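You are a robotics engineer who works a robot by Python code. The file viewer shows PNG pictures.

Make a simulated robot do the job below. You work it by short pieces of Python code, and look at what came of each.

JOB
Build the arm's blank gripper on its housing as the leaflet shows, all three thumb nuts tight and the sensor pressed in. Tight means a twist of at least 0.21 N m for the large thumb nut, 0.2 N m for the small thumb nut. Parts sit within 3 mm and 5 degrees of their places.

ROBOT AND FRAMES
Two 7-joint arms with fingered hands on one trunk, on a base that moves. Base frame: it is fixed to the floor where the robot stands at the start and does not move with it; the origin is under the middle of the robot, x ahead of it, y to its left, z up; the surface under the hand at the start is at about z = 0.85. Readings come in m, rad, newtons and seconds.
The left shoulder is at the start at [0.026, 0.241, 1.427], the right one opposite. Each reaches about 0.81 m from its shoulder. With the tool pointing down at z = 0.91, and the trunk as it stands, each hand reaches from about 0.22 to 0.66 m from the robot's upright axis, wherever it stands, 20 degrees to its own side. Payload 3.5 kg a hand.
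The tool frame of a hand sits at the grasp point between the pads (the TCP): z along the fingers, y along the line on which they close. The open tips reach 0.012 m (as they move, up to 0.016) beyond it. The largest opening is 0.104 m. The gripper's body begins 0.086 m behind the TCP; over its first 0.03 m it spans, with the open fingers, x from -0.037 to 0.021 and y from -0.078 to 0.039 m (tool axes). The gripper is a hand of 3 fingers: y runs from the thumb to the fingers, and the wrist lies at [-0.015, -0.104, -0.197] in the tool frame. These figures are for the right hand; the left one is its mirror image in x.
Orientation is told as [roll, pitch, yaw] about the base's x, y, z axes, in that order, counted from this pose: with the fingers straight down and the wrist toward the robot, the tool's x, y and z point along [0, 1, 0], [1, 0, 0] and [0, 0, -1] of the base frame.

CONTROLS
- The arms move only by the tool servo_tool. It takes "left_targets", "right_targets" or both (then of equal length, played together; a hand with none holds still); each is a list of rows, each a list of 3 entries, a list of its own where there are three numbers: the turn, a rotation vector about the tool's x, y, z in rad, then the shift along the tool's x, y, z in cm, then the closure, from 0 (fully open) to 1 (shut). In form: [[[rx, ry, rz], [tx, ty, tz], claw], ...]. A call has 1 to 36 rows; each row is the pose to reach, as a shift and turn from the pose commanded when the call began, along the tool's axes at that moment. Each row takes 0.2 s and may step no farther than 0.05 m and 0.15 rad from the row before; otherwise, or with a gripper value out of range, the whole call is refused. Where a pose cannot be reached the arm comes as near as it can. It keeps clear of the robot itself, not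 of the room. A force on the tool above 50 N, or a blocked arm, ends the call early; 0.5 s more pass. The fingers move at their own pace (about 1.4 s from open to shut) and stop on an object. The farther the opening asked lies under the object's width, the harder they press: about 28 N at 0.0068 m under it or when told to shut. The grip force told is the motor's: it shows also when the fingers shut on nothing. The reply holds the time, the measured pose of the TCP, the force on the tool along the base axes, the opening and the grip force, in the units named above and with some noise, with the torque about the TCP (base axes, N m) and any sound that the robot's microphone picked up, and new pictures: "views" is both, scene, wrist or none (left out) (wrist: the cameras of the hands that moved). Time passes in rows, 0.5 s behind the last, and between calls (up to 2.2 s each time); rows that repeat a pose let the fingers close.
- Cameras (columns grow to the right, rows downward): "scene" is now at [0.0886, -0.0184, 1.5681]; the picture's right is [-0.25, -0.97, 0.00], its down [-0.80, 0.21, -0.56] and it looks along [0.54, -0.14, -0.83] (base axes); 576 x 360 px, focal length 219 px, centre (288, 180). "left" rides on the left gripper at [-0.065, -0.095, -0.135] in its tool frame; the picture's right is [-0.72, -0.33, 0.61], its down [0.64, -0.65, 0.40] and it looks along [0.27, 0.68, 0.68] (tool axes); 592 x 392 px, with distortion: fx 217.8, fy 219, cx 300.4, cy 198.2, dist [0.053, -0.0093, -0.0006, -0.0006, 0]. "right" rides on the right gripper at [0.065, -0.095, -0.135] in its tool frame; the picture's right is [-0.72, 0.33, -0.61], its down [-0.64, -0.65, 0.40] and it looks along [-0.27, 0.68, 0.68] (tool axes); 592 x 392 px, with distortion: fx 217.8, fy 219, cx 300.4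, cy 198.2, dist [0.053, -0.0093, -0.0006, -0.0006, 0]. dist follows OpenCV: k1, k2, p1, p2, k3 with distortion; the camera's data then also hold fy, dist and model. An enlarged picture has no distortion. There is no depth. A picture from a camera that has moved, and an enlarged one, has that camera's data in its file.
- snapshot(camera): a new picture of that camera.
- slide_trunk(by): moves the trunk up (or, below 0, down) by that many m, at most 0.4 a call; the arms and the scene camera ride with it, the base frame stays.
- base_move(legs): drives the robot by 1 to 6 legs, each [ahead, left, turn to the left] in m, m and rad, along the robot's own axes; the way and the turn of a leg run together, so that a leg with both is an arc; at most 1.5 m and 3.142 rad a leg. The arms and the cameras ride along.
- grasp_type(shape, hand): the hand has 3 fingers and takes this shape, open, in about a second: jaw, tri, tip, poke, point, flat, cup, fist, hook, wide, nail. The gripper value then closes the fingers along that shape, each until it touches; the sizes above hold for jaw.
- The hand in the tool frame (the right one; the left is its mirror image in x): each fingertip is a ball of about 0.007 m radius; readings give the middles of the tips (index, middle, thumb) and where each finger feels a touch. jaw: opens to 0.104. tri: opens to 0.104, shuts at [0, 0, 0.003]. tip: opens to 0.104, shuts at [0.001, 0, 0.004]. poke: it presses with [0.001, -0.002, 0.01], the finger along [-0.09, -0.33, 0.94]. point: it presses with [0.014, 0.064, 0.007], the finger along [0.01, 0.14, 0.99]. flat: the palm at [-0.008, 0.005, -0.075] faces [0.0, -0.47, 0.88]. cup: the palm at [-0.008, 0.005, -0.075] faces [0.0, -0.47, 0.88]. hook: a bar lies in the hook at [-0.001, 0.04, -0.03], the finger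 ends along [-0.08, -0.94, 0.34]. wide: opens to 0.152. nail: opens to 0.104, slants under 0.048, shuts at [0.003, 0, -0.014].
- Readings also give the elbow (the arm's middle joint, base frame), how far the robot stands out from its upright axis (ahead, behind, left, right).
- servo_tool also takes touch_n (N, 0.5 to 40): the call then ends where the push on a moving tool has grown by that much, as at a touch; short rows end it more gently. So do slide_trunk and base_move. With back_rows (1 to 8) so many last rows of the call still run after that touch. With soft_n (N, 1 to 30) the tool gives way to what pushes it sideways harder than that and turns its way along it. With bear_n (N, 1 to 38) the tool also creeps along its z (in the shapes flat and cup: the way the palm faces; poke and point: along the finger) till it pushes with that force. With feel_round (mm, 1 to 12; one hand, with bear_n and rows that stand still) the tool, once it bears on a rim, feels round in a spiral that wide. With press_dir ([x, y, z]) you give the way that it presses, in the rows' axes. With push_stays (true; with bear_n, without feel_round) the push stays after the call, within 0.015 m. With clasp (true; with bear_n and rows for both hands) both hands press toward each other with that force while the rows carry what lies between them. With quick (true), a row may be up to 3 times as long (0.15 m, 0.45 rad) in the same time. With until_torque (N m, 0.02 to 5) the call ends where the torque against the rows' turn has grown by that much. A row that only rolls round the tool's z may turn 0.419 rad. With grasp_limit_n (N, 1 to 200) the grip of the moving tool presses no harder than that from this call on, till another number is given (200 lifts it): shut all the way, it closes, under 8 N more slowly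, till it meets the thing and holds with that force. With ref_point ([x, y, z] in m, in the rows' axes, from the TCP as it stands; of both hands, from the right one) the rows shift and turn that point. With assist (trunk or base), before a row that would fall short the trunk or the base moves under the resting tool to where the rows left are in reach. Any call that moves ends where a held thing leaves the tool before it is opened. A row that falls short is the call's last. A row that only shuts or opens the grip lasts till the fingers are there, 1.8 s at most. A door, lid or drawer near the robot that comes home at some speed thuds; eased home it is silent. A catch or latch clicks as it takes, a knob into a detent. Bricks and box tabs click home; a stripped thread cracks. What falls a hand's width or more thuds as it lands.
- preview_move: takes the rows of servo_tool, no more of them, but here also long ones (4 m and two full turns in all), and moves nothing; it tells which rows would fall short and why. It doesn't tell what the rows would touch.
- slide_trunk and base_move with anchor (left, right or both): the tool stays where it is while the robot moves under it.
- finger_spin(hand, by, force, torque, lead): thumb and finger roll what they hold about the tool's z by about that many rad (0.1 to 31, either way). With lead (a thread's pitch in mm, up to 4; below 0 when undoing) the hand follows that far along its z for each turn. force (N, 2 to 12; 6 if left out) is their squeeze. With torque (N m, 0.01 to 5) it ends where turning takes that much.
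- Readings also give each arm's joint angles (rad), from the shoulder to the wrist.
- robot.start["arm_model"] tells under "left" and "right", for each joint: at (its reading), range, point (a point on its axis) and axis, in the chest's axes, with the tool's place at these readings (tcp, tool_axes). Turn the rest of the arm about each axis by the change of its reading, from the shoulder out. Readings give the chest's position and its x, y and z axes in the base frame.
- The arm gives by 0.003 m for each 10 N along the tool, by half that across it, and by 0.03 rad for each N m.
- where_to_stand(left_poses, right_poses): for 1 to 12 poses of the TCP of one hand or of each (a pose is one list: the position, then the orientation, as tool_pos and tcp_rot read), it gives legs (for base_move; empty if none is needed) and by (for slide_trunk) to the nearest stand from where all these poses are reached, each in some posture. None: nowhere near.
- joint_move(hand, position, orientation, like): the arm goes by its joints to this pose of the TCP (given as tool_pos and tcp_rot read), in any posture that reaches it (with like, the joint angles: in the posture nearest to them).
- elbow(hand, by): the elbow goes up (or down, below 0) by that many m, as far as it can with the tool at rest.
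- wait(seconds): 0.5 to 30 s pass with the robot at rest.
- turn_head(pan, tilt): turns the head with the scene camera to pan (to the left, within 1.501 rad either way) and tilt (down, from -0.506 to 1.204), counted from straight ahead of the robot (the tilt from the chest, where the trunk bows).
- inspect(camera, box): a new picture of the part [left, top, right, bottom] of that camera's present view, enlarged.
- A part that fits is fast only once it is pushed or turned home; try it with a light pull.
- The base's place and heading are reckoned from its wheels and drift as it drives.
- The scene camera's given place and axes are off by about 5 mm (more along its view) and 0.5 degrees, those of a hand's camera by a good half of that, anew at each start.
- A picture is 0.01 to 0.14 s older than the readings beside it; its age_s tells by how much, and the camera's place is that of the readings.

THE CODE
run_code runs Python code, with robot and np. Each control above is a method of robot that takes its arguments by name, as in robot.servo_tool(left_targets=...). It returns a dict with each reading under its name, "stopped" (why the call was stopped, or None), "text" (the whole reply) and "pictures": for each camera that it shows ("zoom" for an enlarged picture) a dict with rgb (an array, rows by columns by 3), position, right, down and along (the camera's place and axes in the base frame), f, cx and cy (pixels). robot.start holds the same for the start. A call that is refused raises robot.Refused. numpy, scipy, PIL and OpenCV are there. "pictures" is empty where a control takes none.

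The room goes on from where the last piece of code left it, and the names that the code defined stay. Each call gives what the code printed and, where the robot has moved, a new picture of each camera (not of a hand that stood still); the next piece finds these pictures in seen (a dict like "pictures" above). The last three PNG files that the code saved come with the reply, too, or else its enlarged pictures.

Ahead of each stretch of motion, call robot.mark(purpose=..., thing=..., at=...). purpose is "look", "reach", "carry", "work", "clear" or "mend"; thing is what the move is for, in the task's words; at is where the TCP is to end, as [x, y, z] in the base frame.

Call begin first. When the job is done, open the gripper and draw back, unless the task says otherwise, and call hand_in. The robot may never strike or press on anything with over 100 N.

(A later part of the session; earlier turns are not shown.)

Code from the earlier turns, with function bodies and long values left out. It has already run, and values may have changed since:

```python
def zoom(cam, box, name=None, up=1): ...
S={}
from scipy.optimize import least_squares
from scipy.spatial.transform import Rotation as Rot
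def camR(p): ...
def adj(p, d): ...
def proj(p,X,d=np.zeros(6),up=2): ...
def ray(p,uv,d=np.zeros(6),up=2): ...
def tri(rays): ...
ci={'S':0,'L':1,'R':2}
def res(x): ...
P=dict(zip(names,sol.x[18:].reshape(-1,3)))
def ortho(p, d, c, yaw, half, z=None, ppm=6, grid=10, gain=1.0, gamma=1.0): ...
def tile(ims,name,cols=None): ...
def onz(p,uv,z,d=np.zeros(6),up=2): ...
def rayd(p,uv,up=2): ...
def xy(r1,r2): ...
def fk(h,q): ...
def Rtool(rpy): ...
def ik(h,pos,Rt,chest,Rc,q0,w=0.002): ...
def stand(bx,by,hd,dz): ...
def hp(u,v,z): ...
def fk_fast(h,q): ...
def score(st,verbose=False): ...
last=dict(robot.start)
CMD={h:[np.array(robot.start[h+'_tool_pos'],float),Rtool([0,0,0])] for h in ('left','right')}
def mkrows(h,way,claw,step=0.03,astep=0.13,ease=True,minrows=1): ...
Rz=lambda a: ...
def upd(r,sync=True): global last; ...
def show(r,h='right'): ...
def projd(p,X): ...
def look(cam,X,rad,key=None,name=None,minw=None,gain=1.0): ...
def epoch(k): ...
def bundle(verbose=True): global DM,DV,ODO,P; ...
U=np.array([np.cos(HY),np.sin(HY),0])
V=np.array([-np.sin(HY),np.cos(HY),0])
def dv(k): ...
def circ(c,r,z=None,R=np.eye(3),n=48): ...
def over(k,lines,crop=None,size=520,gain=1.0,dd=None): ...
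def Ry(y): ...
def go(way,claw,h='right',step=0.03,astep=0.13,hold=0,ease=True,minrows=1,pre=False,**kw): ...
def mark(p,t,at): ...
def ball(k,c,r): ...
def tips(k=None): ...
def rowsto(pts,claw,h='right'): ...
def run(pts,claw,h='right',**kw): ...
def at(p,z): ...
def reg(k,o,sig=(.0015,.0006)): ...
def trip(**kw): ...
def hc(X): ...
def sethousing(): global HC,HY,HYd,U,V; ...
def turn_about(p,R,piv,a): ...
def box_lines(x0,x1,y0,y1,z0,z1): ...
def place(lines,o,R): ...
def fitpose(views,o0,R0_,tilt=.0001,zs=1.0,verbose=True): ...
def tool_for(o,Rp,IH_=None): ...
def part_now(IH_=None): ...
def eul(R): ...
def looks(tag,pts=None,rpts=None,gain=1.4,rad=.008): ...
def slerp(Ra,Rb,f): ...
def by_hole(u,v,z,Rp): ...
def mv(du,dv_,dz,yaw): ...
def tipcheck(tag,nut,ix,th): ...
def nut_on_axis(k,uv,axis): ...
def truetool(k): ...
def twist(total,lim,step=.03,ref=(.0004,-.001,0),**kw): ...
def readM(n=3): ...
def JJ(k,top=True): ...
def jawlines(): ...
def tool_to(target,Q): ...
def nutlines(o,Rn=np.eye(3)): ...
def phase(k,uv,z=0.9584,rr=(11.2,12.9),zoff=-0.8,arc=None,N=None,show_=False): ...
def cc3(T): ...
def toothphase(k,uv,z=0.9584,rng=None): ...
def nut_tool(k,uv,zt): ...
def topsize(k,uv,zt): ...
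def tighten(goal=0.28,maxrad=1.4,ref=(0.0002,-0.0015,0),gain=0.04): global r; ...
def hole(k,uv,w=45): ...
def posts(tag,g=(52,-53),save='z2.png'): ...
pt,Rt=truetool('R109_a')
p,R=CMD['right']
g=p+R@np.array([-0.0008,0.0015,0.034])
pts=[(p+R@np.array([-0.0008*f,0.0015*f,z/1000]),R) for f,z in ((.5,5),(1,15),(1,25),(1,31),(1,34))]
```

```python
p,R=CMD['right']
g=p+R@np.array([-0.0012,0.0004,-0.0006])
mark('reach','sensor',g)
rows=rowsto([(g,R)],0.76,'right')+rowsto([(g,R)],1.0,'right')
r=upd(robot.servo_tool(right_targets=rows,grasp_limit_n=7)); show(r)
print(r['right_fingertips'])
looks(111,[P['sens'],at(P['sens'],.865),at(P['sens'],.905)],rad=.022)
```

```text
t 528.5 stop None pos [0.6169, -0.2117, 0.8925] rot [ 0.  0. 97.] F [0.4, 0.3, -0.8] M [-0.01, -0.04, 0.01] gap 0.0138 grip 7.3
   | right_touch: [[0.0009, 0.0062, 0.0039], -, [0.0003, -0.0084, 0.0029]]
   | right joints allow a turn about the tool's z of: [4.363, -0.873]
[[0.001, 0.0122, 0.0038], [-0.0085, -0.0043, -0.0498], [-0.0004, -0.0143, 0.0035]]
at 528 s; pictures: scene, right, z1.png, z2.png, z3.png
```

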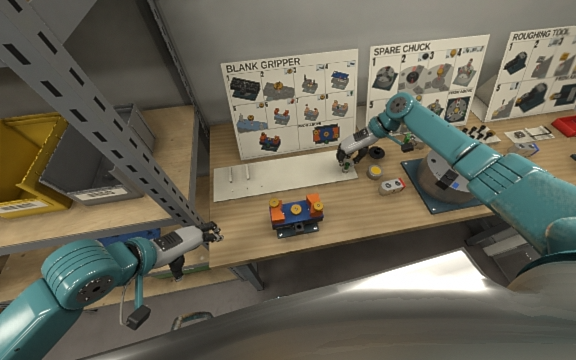

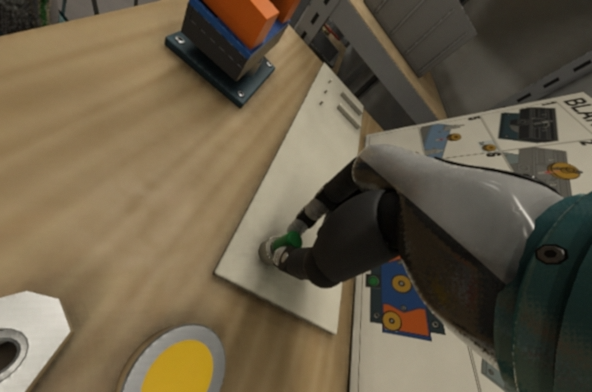

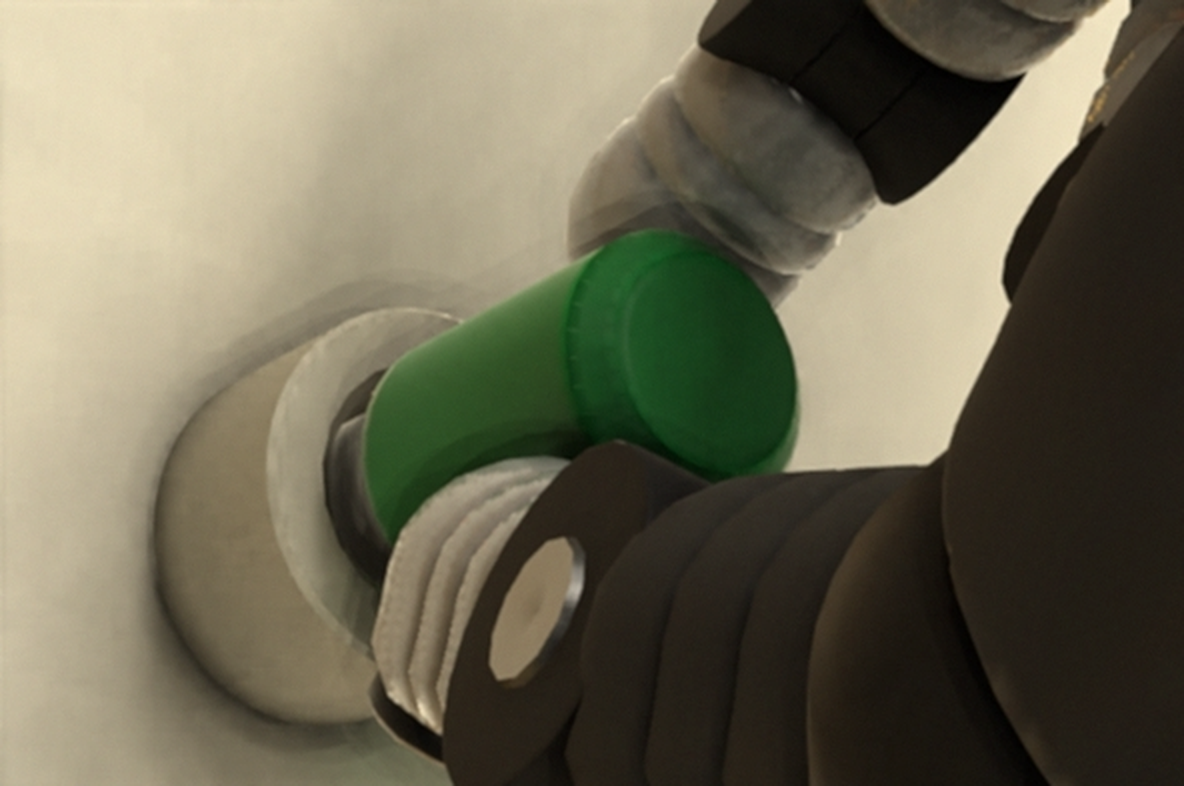

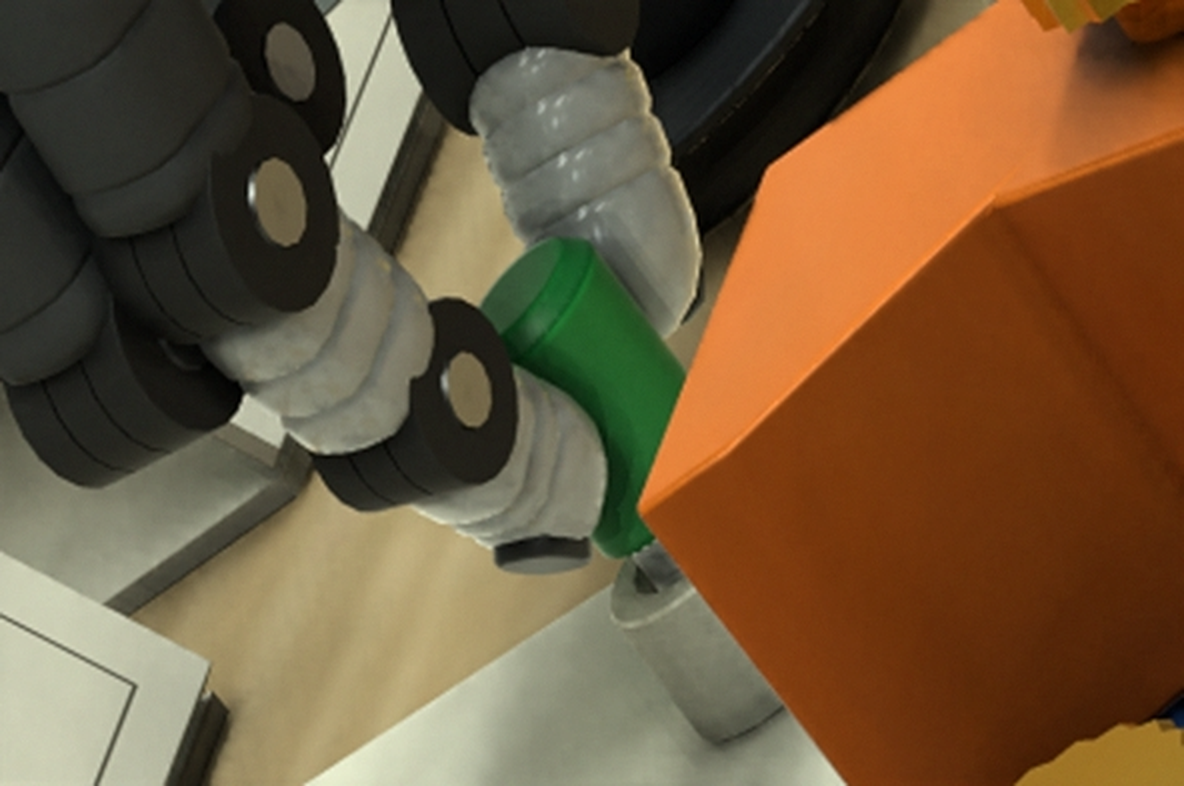

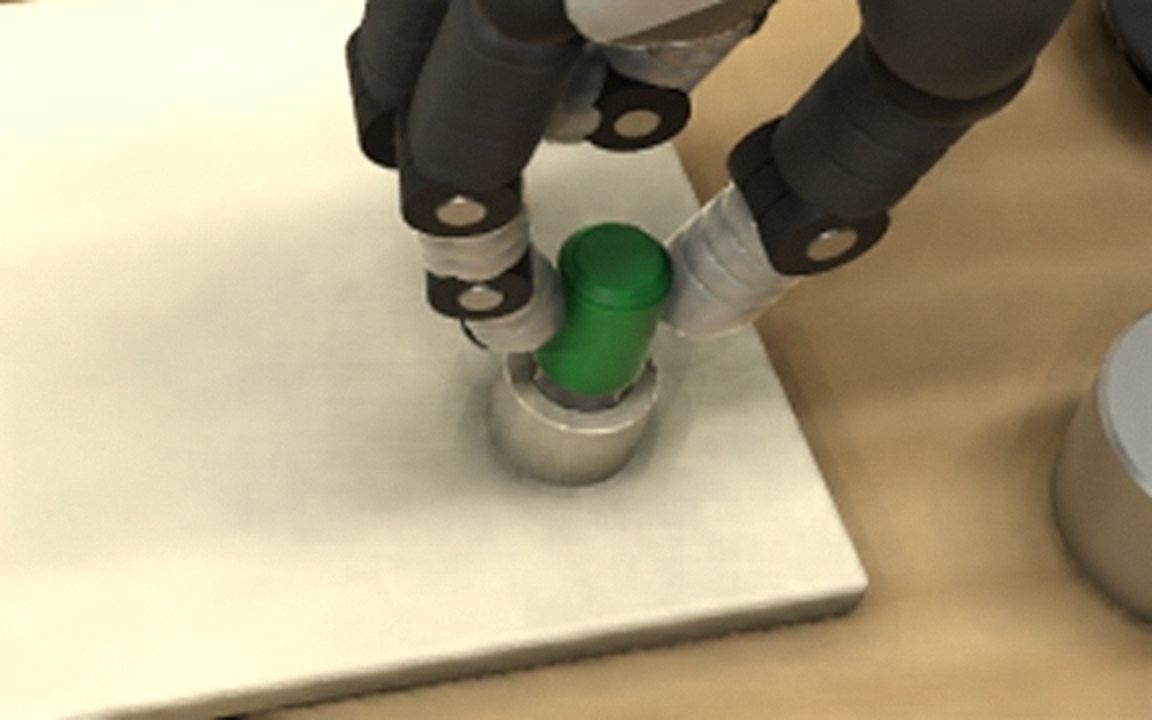

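```python
p,R=CMD['right']; G0=(p.copy(),R.copy())
hov=at(P['sock']-U*.001,0.950)
pts=[(p+[0,0,z/1000],R) for z in (3,8,15,26)]
sv=CMD['right']; CMD['right']=[pts[-1][0],R]
way=[(at(p-U*.015+V*.015,0.97),R),(hp(60,-110,1.008),R),(hp(-35,-25,1.008),R),(hp(-44,-2,0.985),R),(hov,R)]
rr=mkrows('right',way,1.0,step=.028)
p1,R1=CMD['right']; CMD['right']=sv
pts+=[(p1+R1@np.array(t)/100,R1@Rot.from_rotvec(w).as_matrix()) for w,t,c in rr]
t=robot.preview_move(right_targets=rowsto(pts,1.0,'right'))['text']; print(len(pts),t)
for q,_ in pts: print(np.round(hc(q),0),end=' ')
if 'every row is in reach' in t:
    mark('carry','sensor',hov)
    r=run(pts,1.0)
    looks(112,[P['sock'],at(P['sock'],.955),hp(-41,11,.9),hp(-52,-11,.9)],rad=.014)
```

```text
18 every row is in reach
right fingertips at the last pose, as now bent (base frame): [[0.389, -0.049, 0.946], [0.401, -0.063, 0.999], [0.393, -0.074, 0.947]]
[ 142. -199.  896.] [ 142. -199.  900.] [ 142. -199.  908.] [ 142. -199.  918.] [ 138. -195.  931.] [ 131. -188.  957.] [ 119. -175.  975.] [ 101. -156.  985.] [  84. -136.  994.] [  67. -117. 1004.] [  47.  -99. 1008.] [  27.  -80. 1008.] [   6.  -62. 1008.] [ -14.  -43. 1008.] [ -35.  -25. 1008.] [-42.  -6. 989.] [-43.  -1. 964.] [-42.   0. 950.] t 532.6 stop None pos [0.3909, -0.0604, 0.9515] rot [-0.06  0.17 97.  ] F [-1.2, 0.0, -0.3] M [0.02, -0.02, -0.01] gap 0.0128 grip 7.1
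   | right_touch: [[0.0005, 0.0064, 0.0045], -, [-0.0001, -0.0072, 0.004]]
   | right joints allow a turn about the tool's z of: [1.571, -3.665]
at 533 s; pictures: scene, right, z1.png, z2.png, z3.png
```

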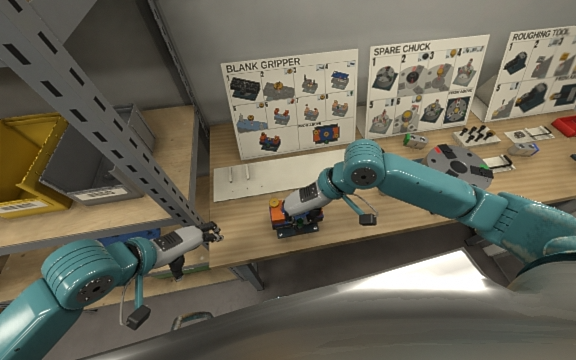

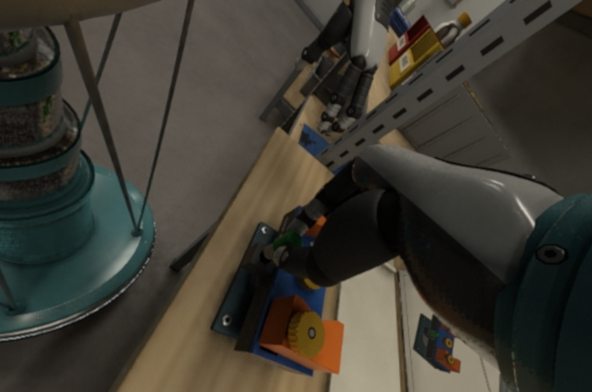

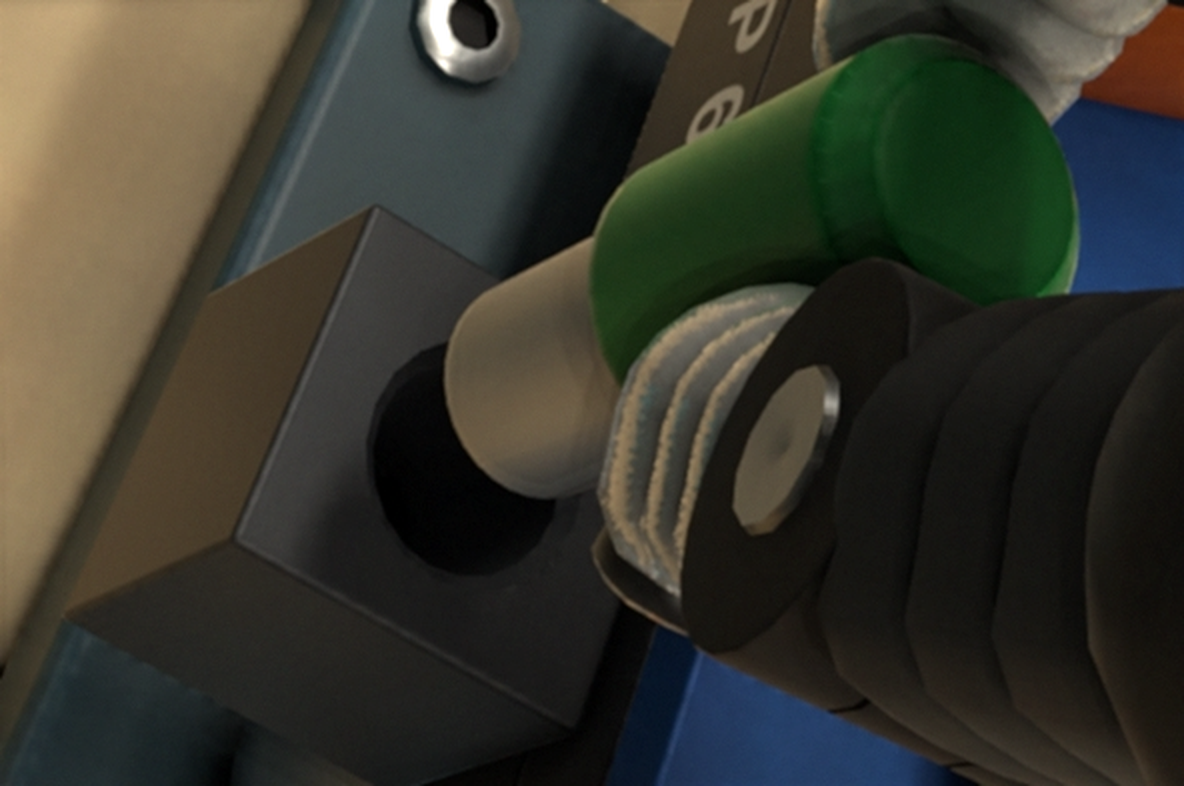

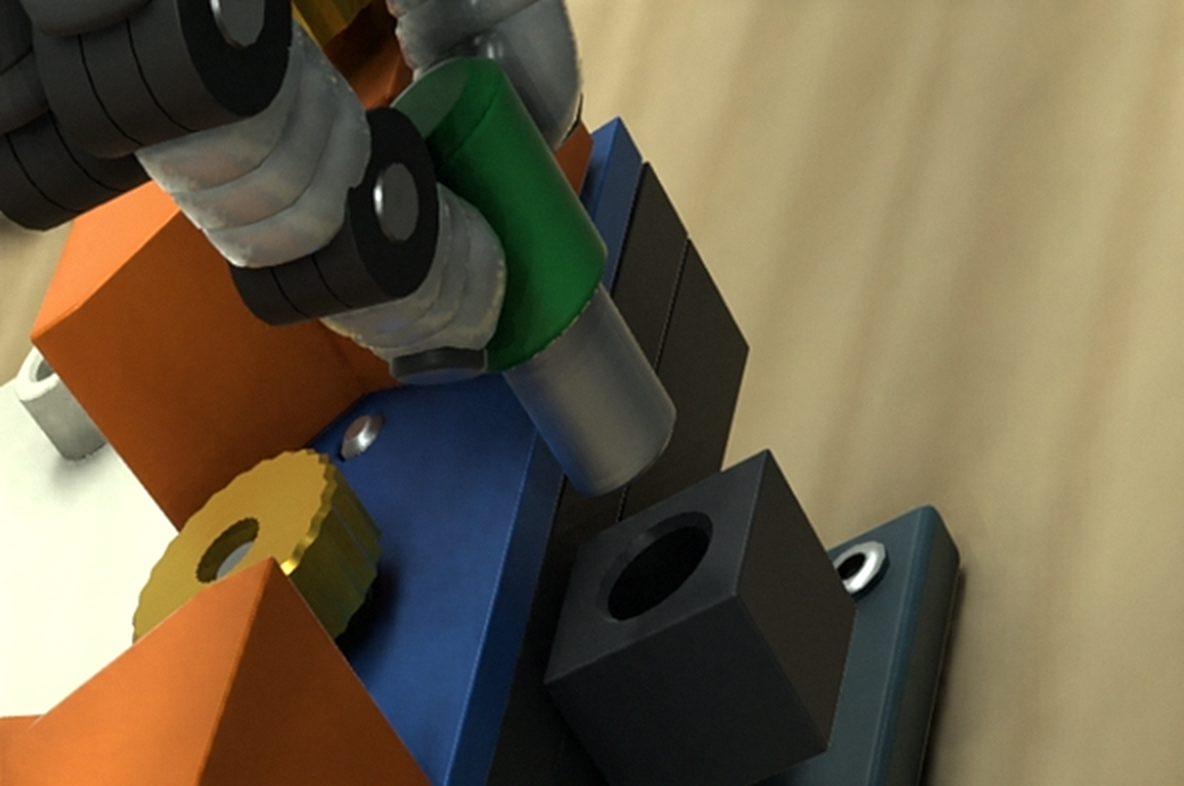

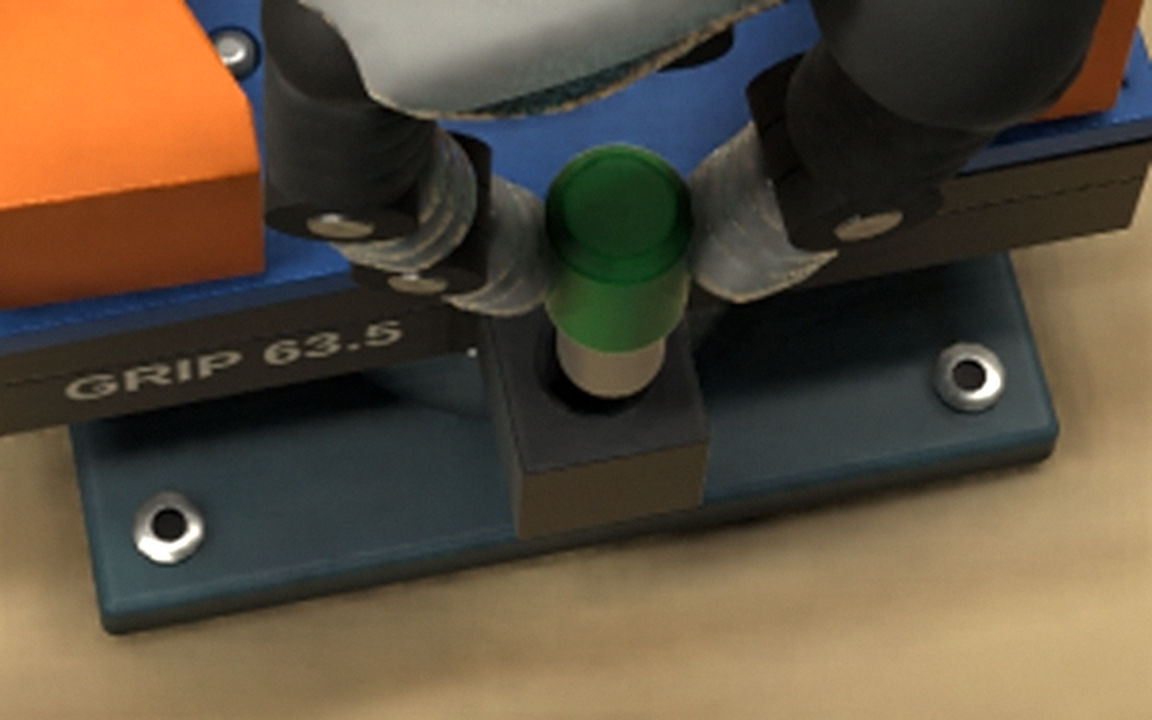

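```python
reg('S112_a',{'scrL':(168,523),'scrR':(968,374),'pinL':(231,49)})
reg('L112_a',{'scrR':(852,566),'pinR':(364,433),'sock':(660,565)})
bl=trip(L112_a=(737,593),S112_a=(521,473)); br=trip(L112_a=(767,450),S112_a=(708,439)); print(hc(bl[0]),bl[1],hc(br[0]),br[1])
P['bNL']=bl[0]; P['bNR']=br[0]
reg('R112_a',{'scrL':(471,22),'bNL':(375,207),'bNR':(237,540)},sig=(.003,.002))
print('sock proj',proj(S['R112_a'],P['sock'],dv('R112_a')),proj(S['S112_a'],P['sock'],dv('S112_a')),proj(S['L112_a'],P['sock'],dv('L112_a')))
def rayk(k,uv): return ray(S[k],uv,dv(k),2)
def fitcyl(sil,rim,top,x0,L=.040):
    # x: bottom centre (3), tilt (2), rs, rh ; sil: (k,uv,'s'|'h'), rim: (k,uv) on the shaft's lower rim, top: (k,uv)
    def f(x):
        b=x[:3]; a=np.array([x[3],x[4],1.]); a/=np.linalg.norm(a); o=[]
        for k,uv,w in sil:
            c,v=rayk(k,uv); n=np.cross(v,a); n/=np.linalg.norm(n); o.append(abs((c-b)@n)-(x[5] if w=='s' else x[6]))
        for k,uv in rim:
            c,v=rayk(k,uv); X=c+v*((b-c)@a)/(v@a); o.append((np.linalg.norm(X-b)-x[5])*abs(v@a)/np.linalg.norm(v))
        for k,uv in top:
            c,v=rayk(k,uv); v=v/np.linalg.norm(v); e=np.cross(b+a*x[7]-c,v); o+=list(e)
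        o+=[(x[7]-L)*.1,(x[5]-.006)*.2,(x[6]-.0075)*.2]
        return np.array(o)*1000
    s=least_squares(f,np.r_[x0,0,0,.006,.0075,L],x_scale=[.001]*3+[.02]*2+[.001]*3,loss='soft_l1',f_scale=.3); x=s.x
    a=np.array([x[3],x[4],1.]); a/=np.linalg.norm(a)
    print('bottom',hc(x[:3]),'top',hc(x[:3]+a*x[7]),'lean u,v deg',np.degrees([a@U,a@V]),'rs,rh,L',x[5:]*1000,'res',np.round(s.fun,2)); return x[:3],a,x[7]
L_,S_,R_='L112_a','S112_a','R112_a'
sil=[(L_,(503,75),'h'),(L_,(603,248),'h'),(L_,(603,287),'s'),(L_,(673,405),'s'),(L_,(506,378),'s'),(L_,(575,484),'s'),
(S_,(547,215),'h'),(S_,(549,295),'h'),(S_,(692,215),'h'),(S_,(687,295),'h'),(S_,(557,345),'s'),(S_,(665,342),'s'),
(R_,(480,297),'s'),(R_,(590,239),'s'),(R_,(575,493),'s'),(R_,(640,172),'h'),(R_,(830,68),'h')]
rim=[(L_,q) for q in [(674,425),(660,456),(640,475),(610,491)]]+[(S_,q) for q in [(575,386),(608,398),(645,386)]]+[(R_,q) for q in [(445,375),(455,430),(490,475),(535,497)]]
b,a,Ls=fitcyl(sil,rim,[(S_,(620,205)),(R_,(975,172))],at(P['sock'],.915))
print(truetool('R112_a')[0],CMD['right'][0])
```

```text
S112_a e [-0.0003 -0.0001 -0.0006 -0.0001  0.0001  0.    ] res [1.  0.3 1. ]
L112_a e [ 0.001  -0.0003  0.0005 -0.0003 -0.0003 -0.0004] res [5.8 2.1 1.9]
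[-52.79  11.4  904.82] [2.0, 1.8] [-52.67 -10.28 904.66] [4.1, 3.7]
R112_a e [-0.0042 -0.0026  0.0006 -0.0005 -0.0029 -0.0008] res [1.7 6.7 1.1]
sock proj [473.8819 468.4202] [594.7597 356.2183] [658.1461 564.6509]
bottom [-44.63  -0.07 917.84] top [-45.06   0.6  957.88] lean u,v deg [-0.6154  0.97  ] rs,rh,L [ 5.998   7.5335 40.0506] res [-0.66 -0.45 -0.63 -0.39  0.48  0.14 -0.03 -0.65  0.22  0.63 -0.29  0.31 -0.04 -0.07 -0.13  0.24  0.24 -0.27  0.03  0.02 -0.1   0.32  0.44  0.43 -0.07 -0.03
 -0.1  -0.07 -0.12 -0.01 -0.05  0.06  0.16  0.14  0.01 -0.    0.01]
[ 0.3885 -0.0603  0.9525] [ 0.3909 -0.0604  0.9515]
at 533 s; pictures: none, as the robot has not moved
```

```python
pts=[P['sock'],at(P['sock']-U*.003,.928),hp(-52,11,.904),hp(-52,-11,.904),hp(-30,11,.904)]
for cam,k,n,g in (('right','R112_b','z1.png',2.6),('left','L112_b','z2.png',2.2),('scene','S112_b','z3.png',2.4)):
    look(cam,pts,.003,k,n,gain=g,minw=30)
```

```text
at 533 s; pictures: z1.png, z2.png, z3.png
```

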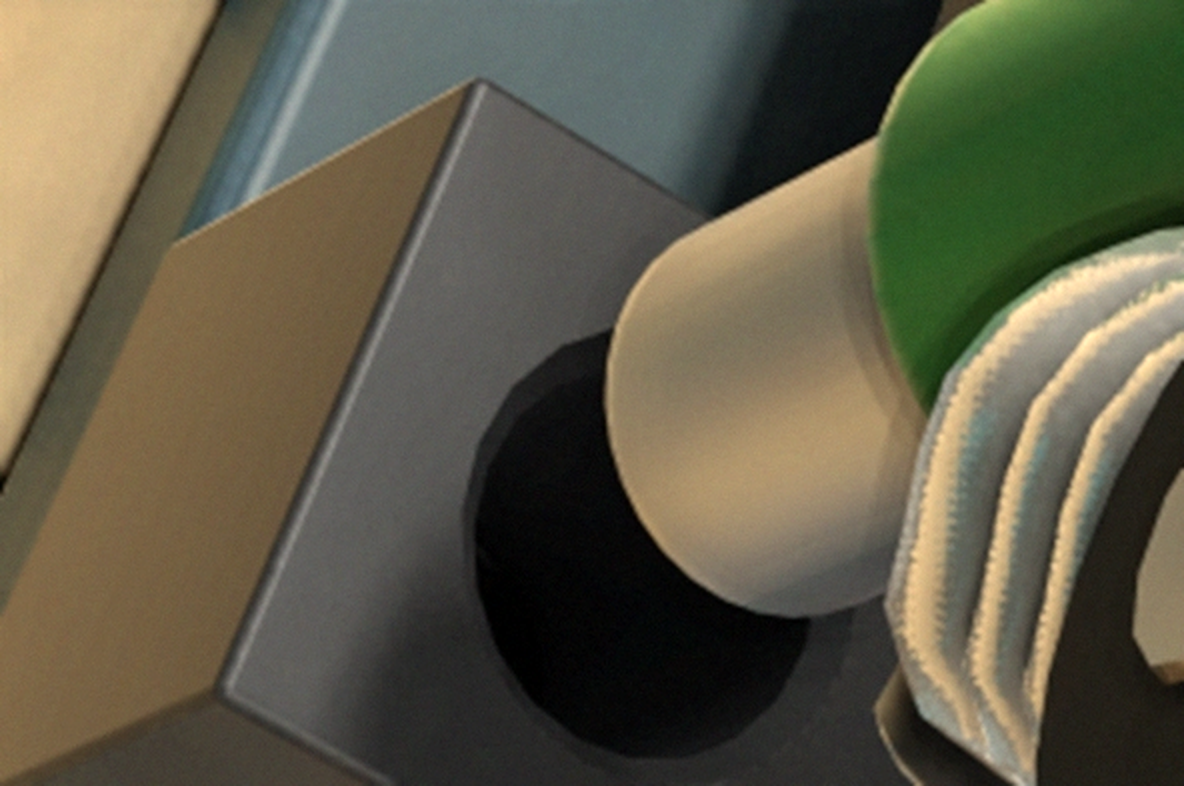

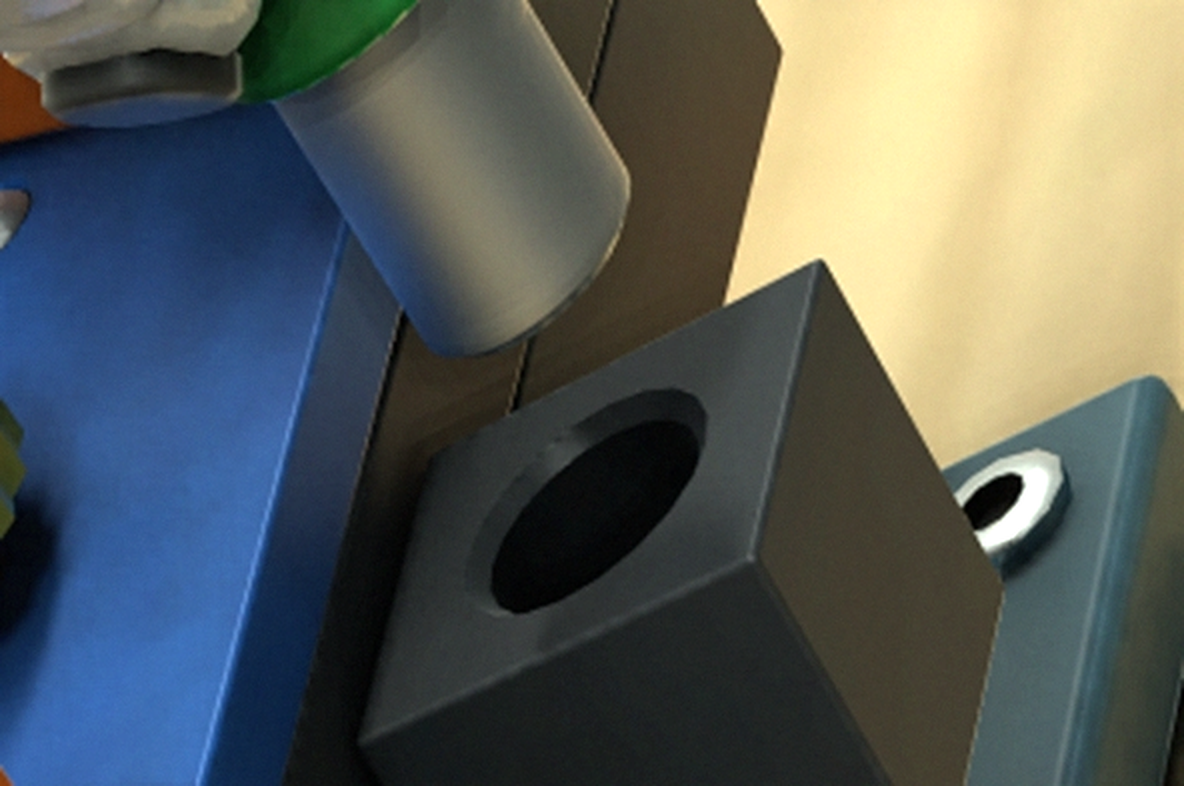

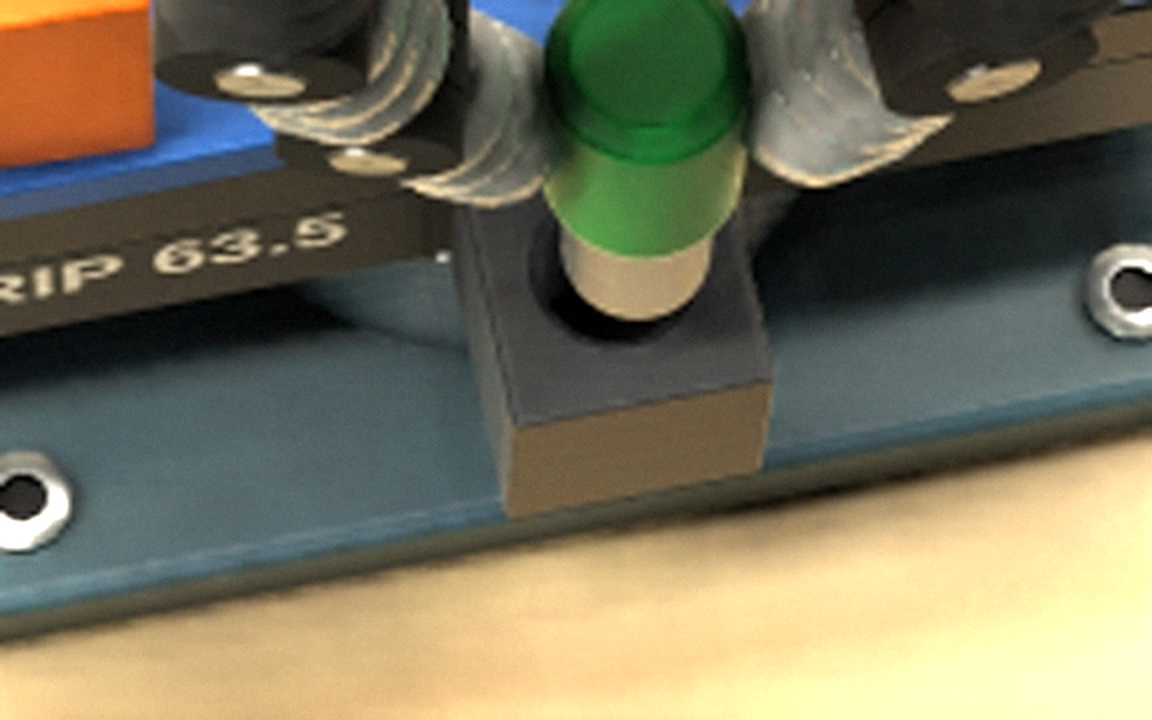

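```python
def joint(keys,corn,hol,sil,rim,top,x0):
    tags=sorted(set(k.split('_')[0] for k in keys)); C=P['sock']
    def f(x):
        Dv={t:DM[ci[t[0]]]+x[10+6*i:16+6*i] for i,t in enumerate(tags)}
        rk=lambda k,uv: ray(S[k],uv,Dv[k.split('_')[0]],2)
        b=x[:3]; a=np.array([x[3],x[4],1.]); a/=np.linalg.norm(a); o=[]
        for k,uv,(su,sv_) in corn:
            c,v=rk(k,uv); v=v/np.linalg.norm(v); o+=list(np.cross(C+U*su*x[8]+V*sv_*x[8]-c,v))
        for k,uv in hol:
            c,v=rk(k,uv); v=v/np.linalg.norm(v); X=c+v*(C[2]-c[2])/v[2]; o.append((np.linalg.norm(X-C)-x[9])*abs(v[2]))
        for k,uv,w in sil:
            c,v=rk(k,uv); n=np.cross(v,a); n/=np.linalg.norm(n); o.append(abs((c-b)@n)-(x[5] if w=='s' else x[6]))
        for k,uv in rim:
            c,v=rk(k,uv); X=c+v*((b-c)@a)/(v@a); o.append((np.linalg.norm(X-b)-x[5])*abs(v@a)/np.linalg.norm(v))
        for k,uv in top:
            c,v=rk(k,uv); v=v/np.linalg.norm(v); o+=list(np.cross(b+a*x[7]-c,v))
        o+=[(x[7]-.04)*.1,(x[5]-.006)*.1,(x[6]-.0075)*.1,(x[8]-.011)*.1,(x[9]-.0075)*.05]
        for i,t in enumerate(tags): o+=list(x[10+6*i:16+6*i]*(.03 if t[0]=='R' else .06))
        return np.array(o)*1000
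    s=least_squares(f,np.r_[x0,0,0,.006,.0075,.04,.011,.0075,np.zeros(6*len(tags))],x_scale=.001,loss='soft_l1',f_scale=.2); x=s.x
    a=np.array([x[3],x[4],1.]); a/=np.linalg.norm(a)
    print('bottom',hc(x[:3]),'top',hc(x[:3]+a*x[7]),'lean',np.degrees([a@U,a@V]),'rs,rh,L,w,rc',x[5:10]*1000,'\nres',np.round(s.fun,2)); 
    for i,t in enumerate(tags): DV[t]=DM[ci[t[0]]]+x[10+6*i:16+6*i]; print(t,x[10+6*i:16+6*i])
    return x[:3],a,x[7]
Lb,Sb,Rb_='L112_b','S112_b','R112_b'
corn=[(Rb_,(478,78),(-1,1)),(Rb_,(222,693),(-1,-1)),(Lb,(752,559),(-1,1)),(Lb,(820,260),(-1,-1)),(Sb,(514,427),(-1,1)),(Sb,(773,379),(-1,-1))]
hol=[(Rb_,q) for q in [(560,345),(505,400),(463,500),(470,580),(510,690),(850,625),(835,690)]]+[(Lb,q) for q in [(706,410),(680,389),(620,402),(560,436),(500,495),(468,560),(475,605),(510,616),(600,577),(670,505)]]+[(Sb,q) for q in [(530,260),(540,300),(570,330),(612,345),(660,335)]]
sil2=[s for s in sil if s[2]=='h']+[(Rb_,q,'s') for q in [(690,234),(870,140),(860,604)]]+[(Lb,q,'s') for q in [(530,3),(625,165),(280,108),(425,340)]]+[(Sb,q,'s') for q in [(561,240),(711,245)]]
rim2=[(Rb_,q) for q in [(612,335),(606,390),(620,470),(660,545),(720,597),(790,616)]]+[(Lb,q) for q in [(630,195),(618,240),(580,295),(530,335),(470,356)]]+[(Sb,q) for q in [(575,285),(600,310),(635,319),(680,305),(703,280)]]
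b,a,Ls=joint([Lb,Sb,Rb_],corn,hol,sil2,rim2,[(S_,(620,205)),(R_,(975,172))],b)
print(hc(P['sock']))
```

```text
bottom [-44.36  -0.41 917.39] top [-44.33   0.28 956.79] lean [0.0439 1.0029] rs,rh,L,w,rc [ 5.9678  7.6171 39.4114 11.2062  6.9772] 
res [-0.63  0.25  0.01  0.22  0.37  0.23 -0.08  0.13 -0.26  0.33  0.26  0.01 -0.25  0.43 -0.1   0.45  0.67  0.13  0.04 -0.06  0.05 -0.08  0.13  0.09  0.36 -0.03
  0.01 -0.03  0.11  0.19  0.15  0.17  0.17  0.04 -0.19  0.05 -0.12 -0.35 -0.29 -0.18 -0.07 -0.04  0.07 -0.48 -0.    0.31  0.02  0.04 -0.05 -0.09  0.09  0.02
  0.05 -0.06 -0.05  0.17 -0.05 -0.02 -0.07 -0.09 -0.03  0.03  0.02 -0.1  -0.04  0.1   0.04 -0.14  0.02  0.18  0.11 -0.03 -0.02  0.02 -0.13  0.01 -0.03  0.11
  0.07 -0.06 -0.    0.01  0.02 -0.03  0.03  0.04 -0.   -0.   -0.06  0.03  0.16 -0.07  0.13 -0.02 -0.   -0.    0.02  0.02 -0.03 -0.02  0.    0.01]
L112 [ 0.0005  0.0006 -0.0001 -0.     -0.001   0.0004]
R112 [ 0.0052 -0.0025  0.0043 -0.0006 -0.0001 -0.0001]
S112 [ 0.0004  0.0003 -0.0004 -0.0003  0.0001  0.0001]
[-40.99   0.11 904.7 ]
at 533 s; pictures: none, as the robot has not moved
```

```python
p,R=CMD['right']
dl=U*.0033+V*.0005
pts=[(p+dl*f-[0,0,z/1000],R) for f,z in ((.5,2),(1,5),(1,8),(1,9.3))]
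mark('carry','sensor',pts[-1][0])
r=run(pts,1.0,touch_n=3)
def lk3(tag):
    pp=[P['sock'],at(P['sock']-U*.003,.925),hp(-52,11,.904),hp(-52,-11,.904),hp(-30,11,.904)]
    for cam,k,n,g in (('right','R%s_b'%tag,'z1.png',2.6),('left','L%s_b'%tag,'z2.png',2.2),('scene','S%s_b'%tag,'z3.png',2.4)):
        look(cam,pp,.003,k,n,gain=g,minw=30)
lk3(113)
```

```text
t 533.7 stop None pos [0.3946, -0.0581, 0.9405] rot [-0.06  0.06 97.  ] F [-0.8, -0.3, -1.1] M [-0.01, -0.03, 0.03] gap 0.0106 grip 6.9
   | right_touch: [[0.0008, 0.0074, 0.0038], -, [0.0, -0.0079, 0.0027]]
   | right joints allow a turn about the tool's z of: [1.745, -3.665]
at 534 s; pictures: scene, right, z1.png, z2.png, z3.png
```

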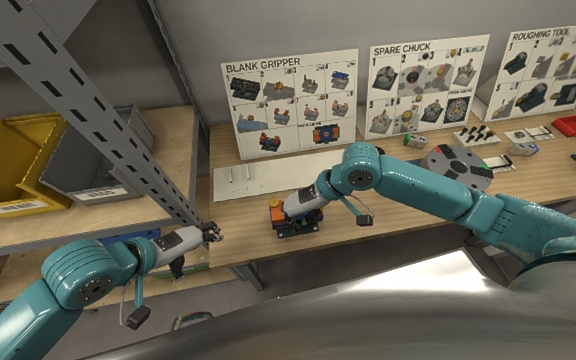

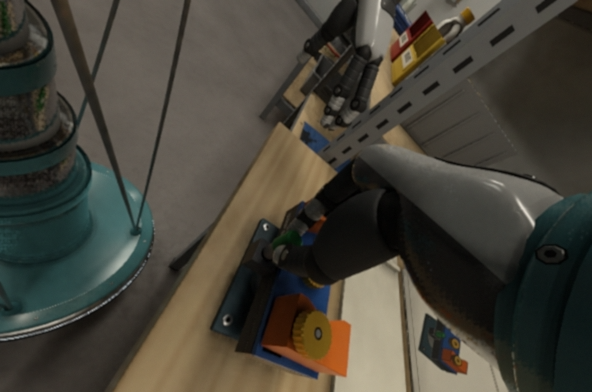

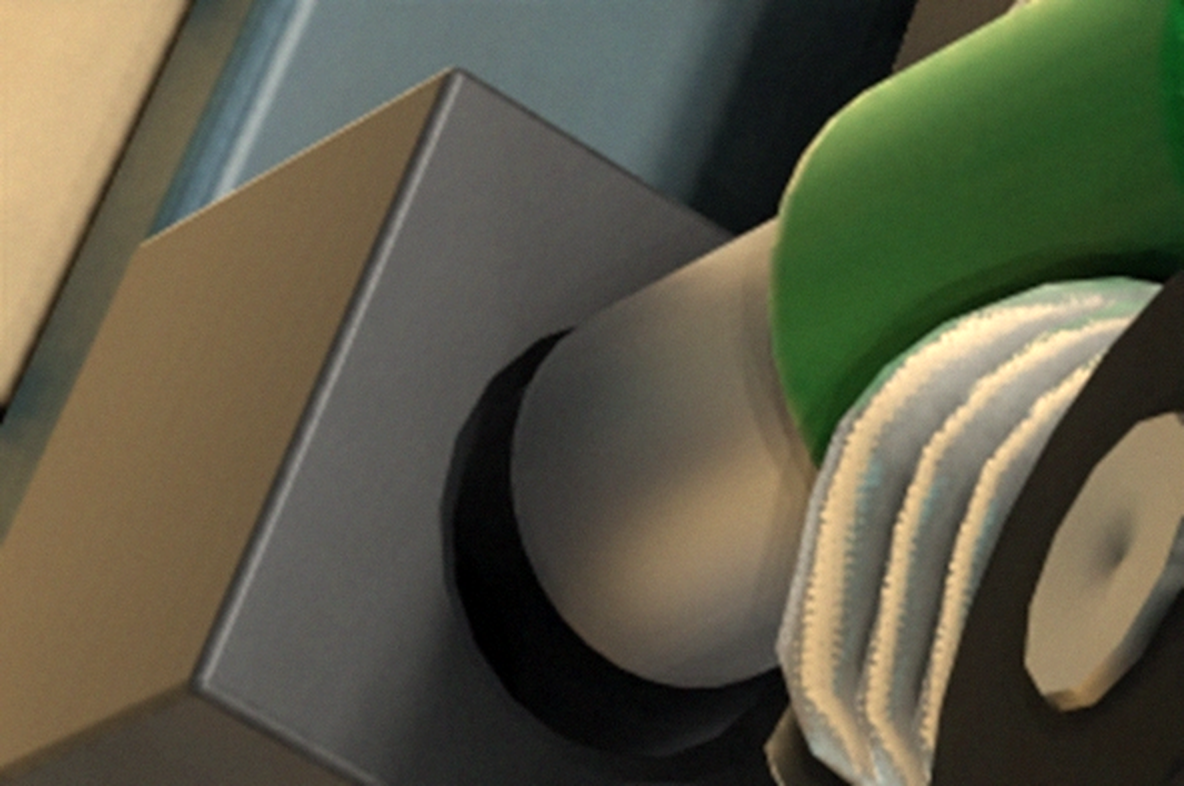

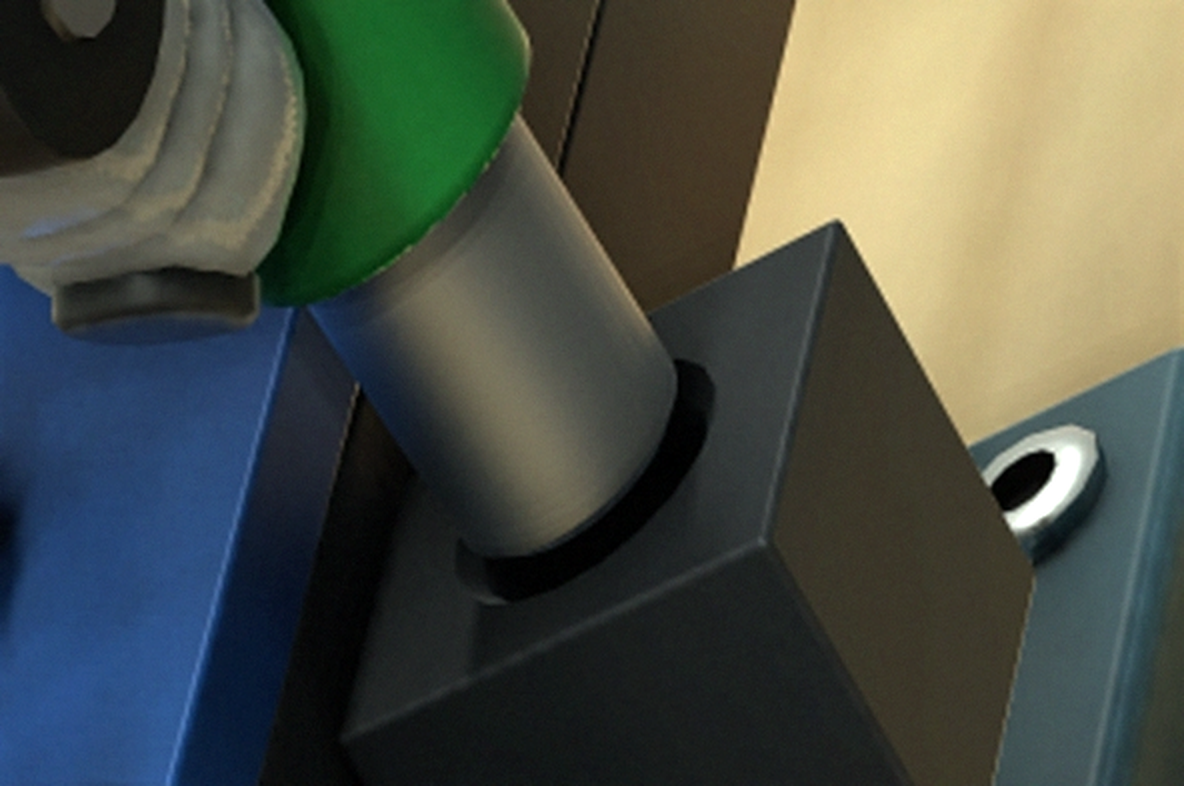

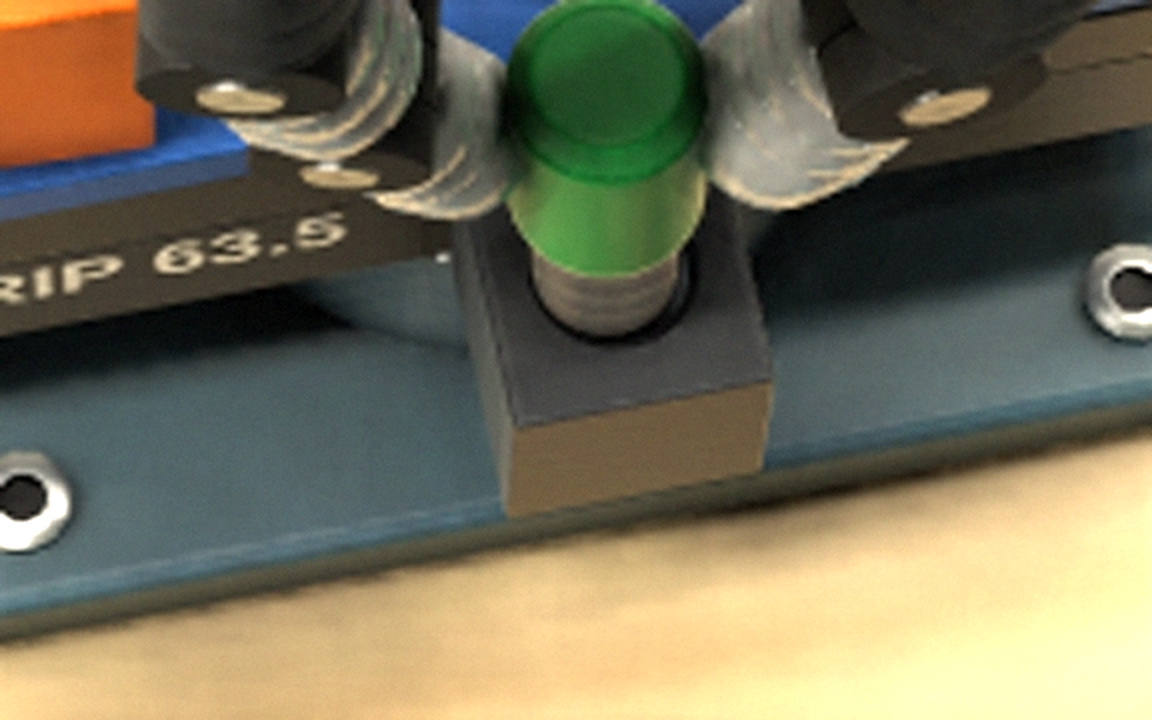

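```python
Lb,Sb,Rb_='L113_b','S113_b','R113_b'
corn=[(Rb_,(455,68),(-1,1)),(Rb_,(196,686),(-1,-1)),(Lb,(766,540),(-1,1)),(Lb,(836,221),(-1,-1)),(Sb,(514,427),(-1,1)),(Sb,(773,379),(-1,-1))]
hol=[(Rb_,q) for q in [(545,335),(490,385),(443,490),(447,575),(490,680),(560,745)]]+[(Lb,q) for q in [(715,385),(690,360),(706,445),(660,512),(580,577),(500,603),(457,570),(458,545)]]+[(Sb,q) for q in [(530,260),(540,300),(570,330),(612,345),(660,335),(697,270)]]
sil3=[(Rb_,q,'s') for q in [(590,318),(775,218),(770,668)]]+[(Lb,q,'s') for q in [(522,118),(670,360),(312,315),(462,540)]]+[(Sb,q,'s') for q in [(532,265),(679,262)]]+[(Rb_,(880,83),'h'),(Rb_,(1005,15),'h'),(Lb,(508,3),'h'),(Sb,(506,90),'h'),(Sb,(510,200),'h'),(Sb,(707,90),'h'),(Sb,(704,195),'h')]
rim3=[(Rb_,q) for q in [(530,380),(511,450),(520,535),(560,615),(630,675),(700,689)]]+[(Lb,q) for q in [(676,390),(663,440),(620,495),(570,535),(510,557)]]+[(Sb,q) for q in [(541,300),(565,325),(605,336),(648,323),(672,297)]]
b,a,Ls=joint([Lb,Sb,Rb_],corn,hol,sil3,rim3,[(Sb,(607,75))],at(P['sock'],.907))
```

```text
bottom [-41.11   1.06 907.09] top [-41.05   2.51 947.18] lean [0.0896 2.0786] rs,rh,L,w,rc [ 5.9895  7.8237 40.111  11.0649  6.7142] 
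res [-0.38  0.16  0.02  0.13  0.22  0.14 -0.22  0.06 -0.34  0.14  0.11 -0.   -0.15  0.19 -0.06  0.27  0.36  0.08  0.08 -0.11 -0.07 -0.09  0.05  0.16  0.02  0.17
 -0.04 -0.01  0.08  0.2   0.35  0.4   0.34 -0.05 -0.44 -0.45 -0.27  0.06 -0.02 -0.06  0.01 -0.07 -0.06  0.03 -0.05  0.03  0.05  0.06 -0.    0.06  0.   -0.12
 -0.05  0.04 -0.02 -0.06 -0.08 -0.05  0.05  0.02 -0.08  0.05  0.03  0.02 -0.08  0.08  0.11  0.05  0.02  0.07 -0.01 -0.   -0.    0.01 -0.    0.03  0.01 -0.04
  0.05  0.02  0.01  0.   -0.09  0.08  0.06  0.02  0.   -0.01 -0.02 -0.01  0.01  0.01 -0.02 -0.01 -0.04 -0.02]
L113 [ 0.0008  0.0004  0.0001  0.     -0.0014  0.0013]
R113 [ 0.002   0.0005  0.0001 -0.0004 -0.0006 -0.0002]
S113 [ 0.0001  0.0002 -0.0004 -0.0002 -0.0007 -0.0003]
at 534 s; pictures: none, as the robot has not moved
```

```python
p,R=CMD['right']
Q=Rot.from_rotvec(U*np.radians(1.5)).as_matrix(); piv=p-[0,0,.034]
p2=piv+Q@(p-piv)-V*.0009; R2=Q@R
pts=[(p2-[0,0,z/1000],R2) for z in (0,1,2,3,4,5,6.5,8,9.5,11,12.5,14,15.5,17,18)]
mark('carry','sensor',pts[-1][0])
r=run(pts,1.0,touch_n=3.5)
lk3(114)
```

```text
t 536.9 stop None pos [0.3949, -0.0603, 0.924] rot [ 0.4  -1.32 97.  ] F [-0.5, -0.1, 0.0] M [-0.01, -0.01, 0.01] gap 0.0126 grip 6.8
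   | right_touch: [[0.0008, 0.0085, 0.004], -, [-0.0002, -0.0084, 0.0032]]
   | right joints allow a turn about the tool's z of: [1.745, -4.014]
at 537 s; pictures: scene, right, z1.png, z2.png, z3.png
```

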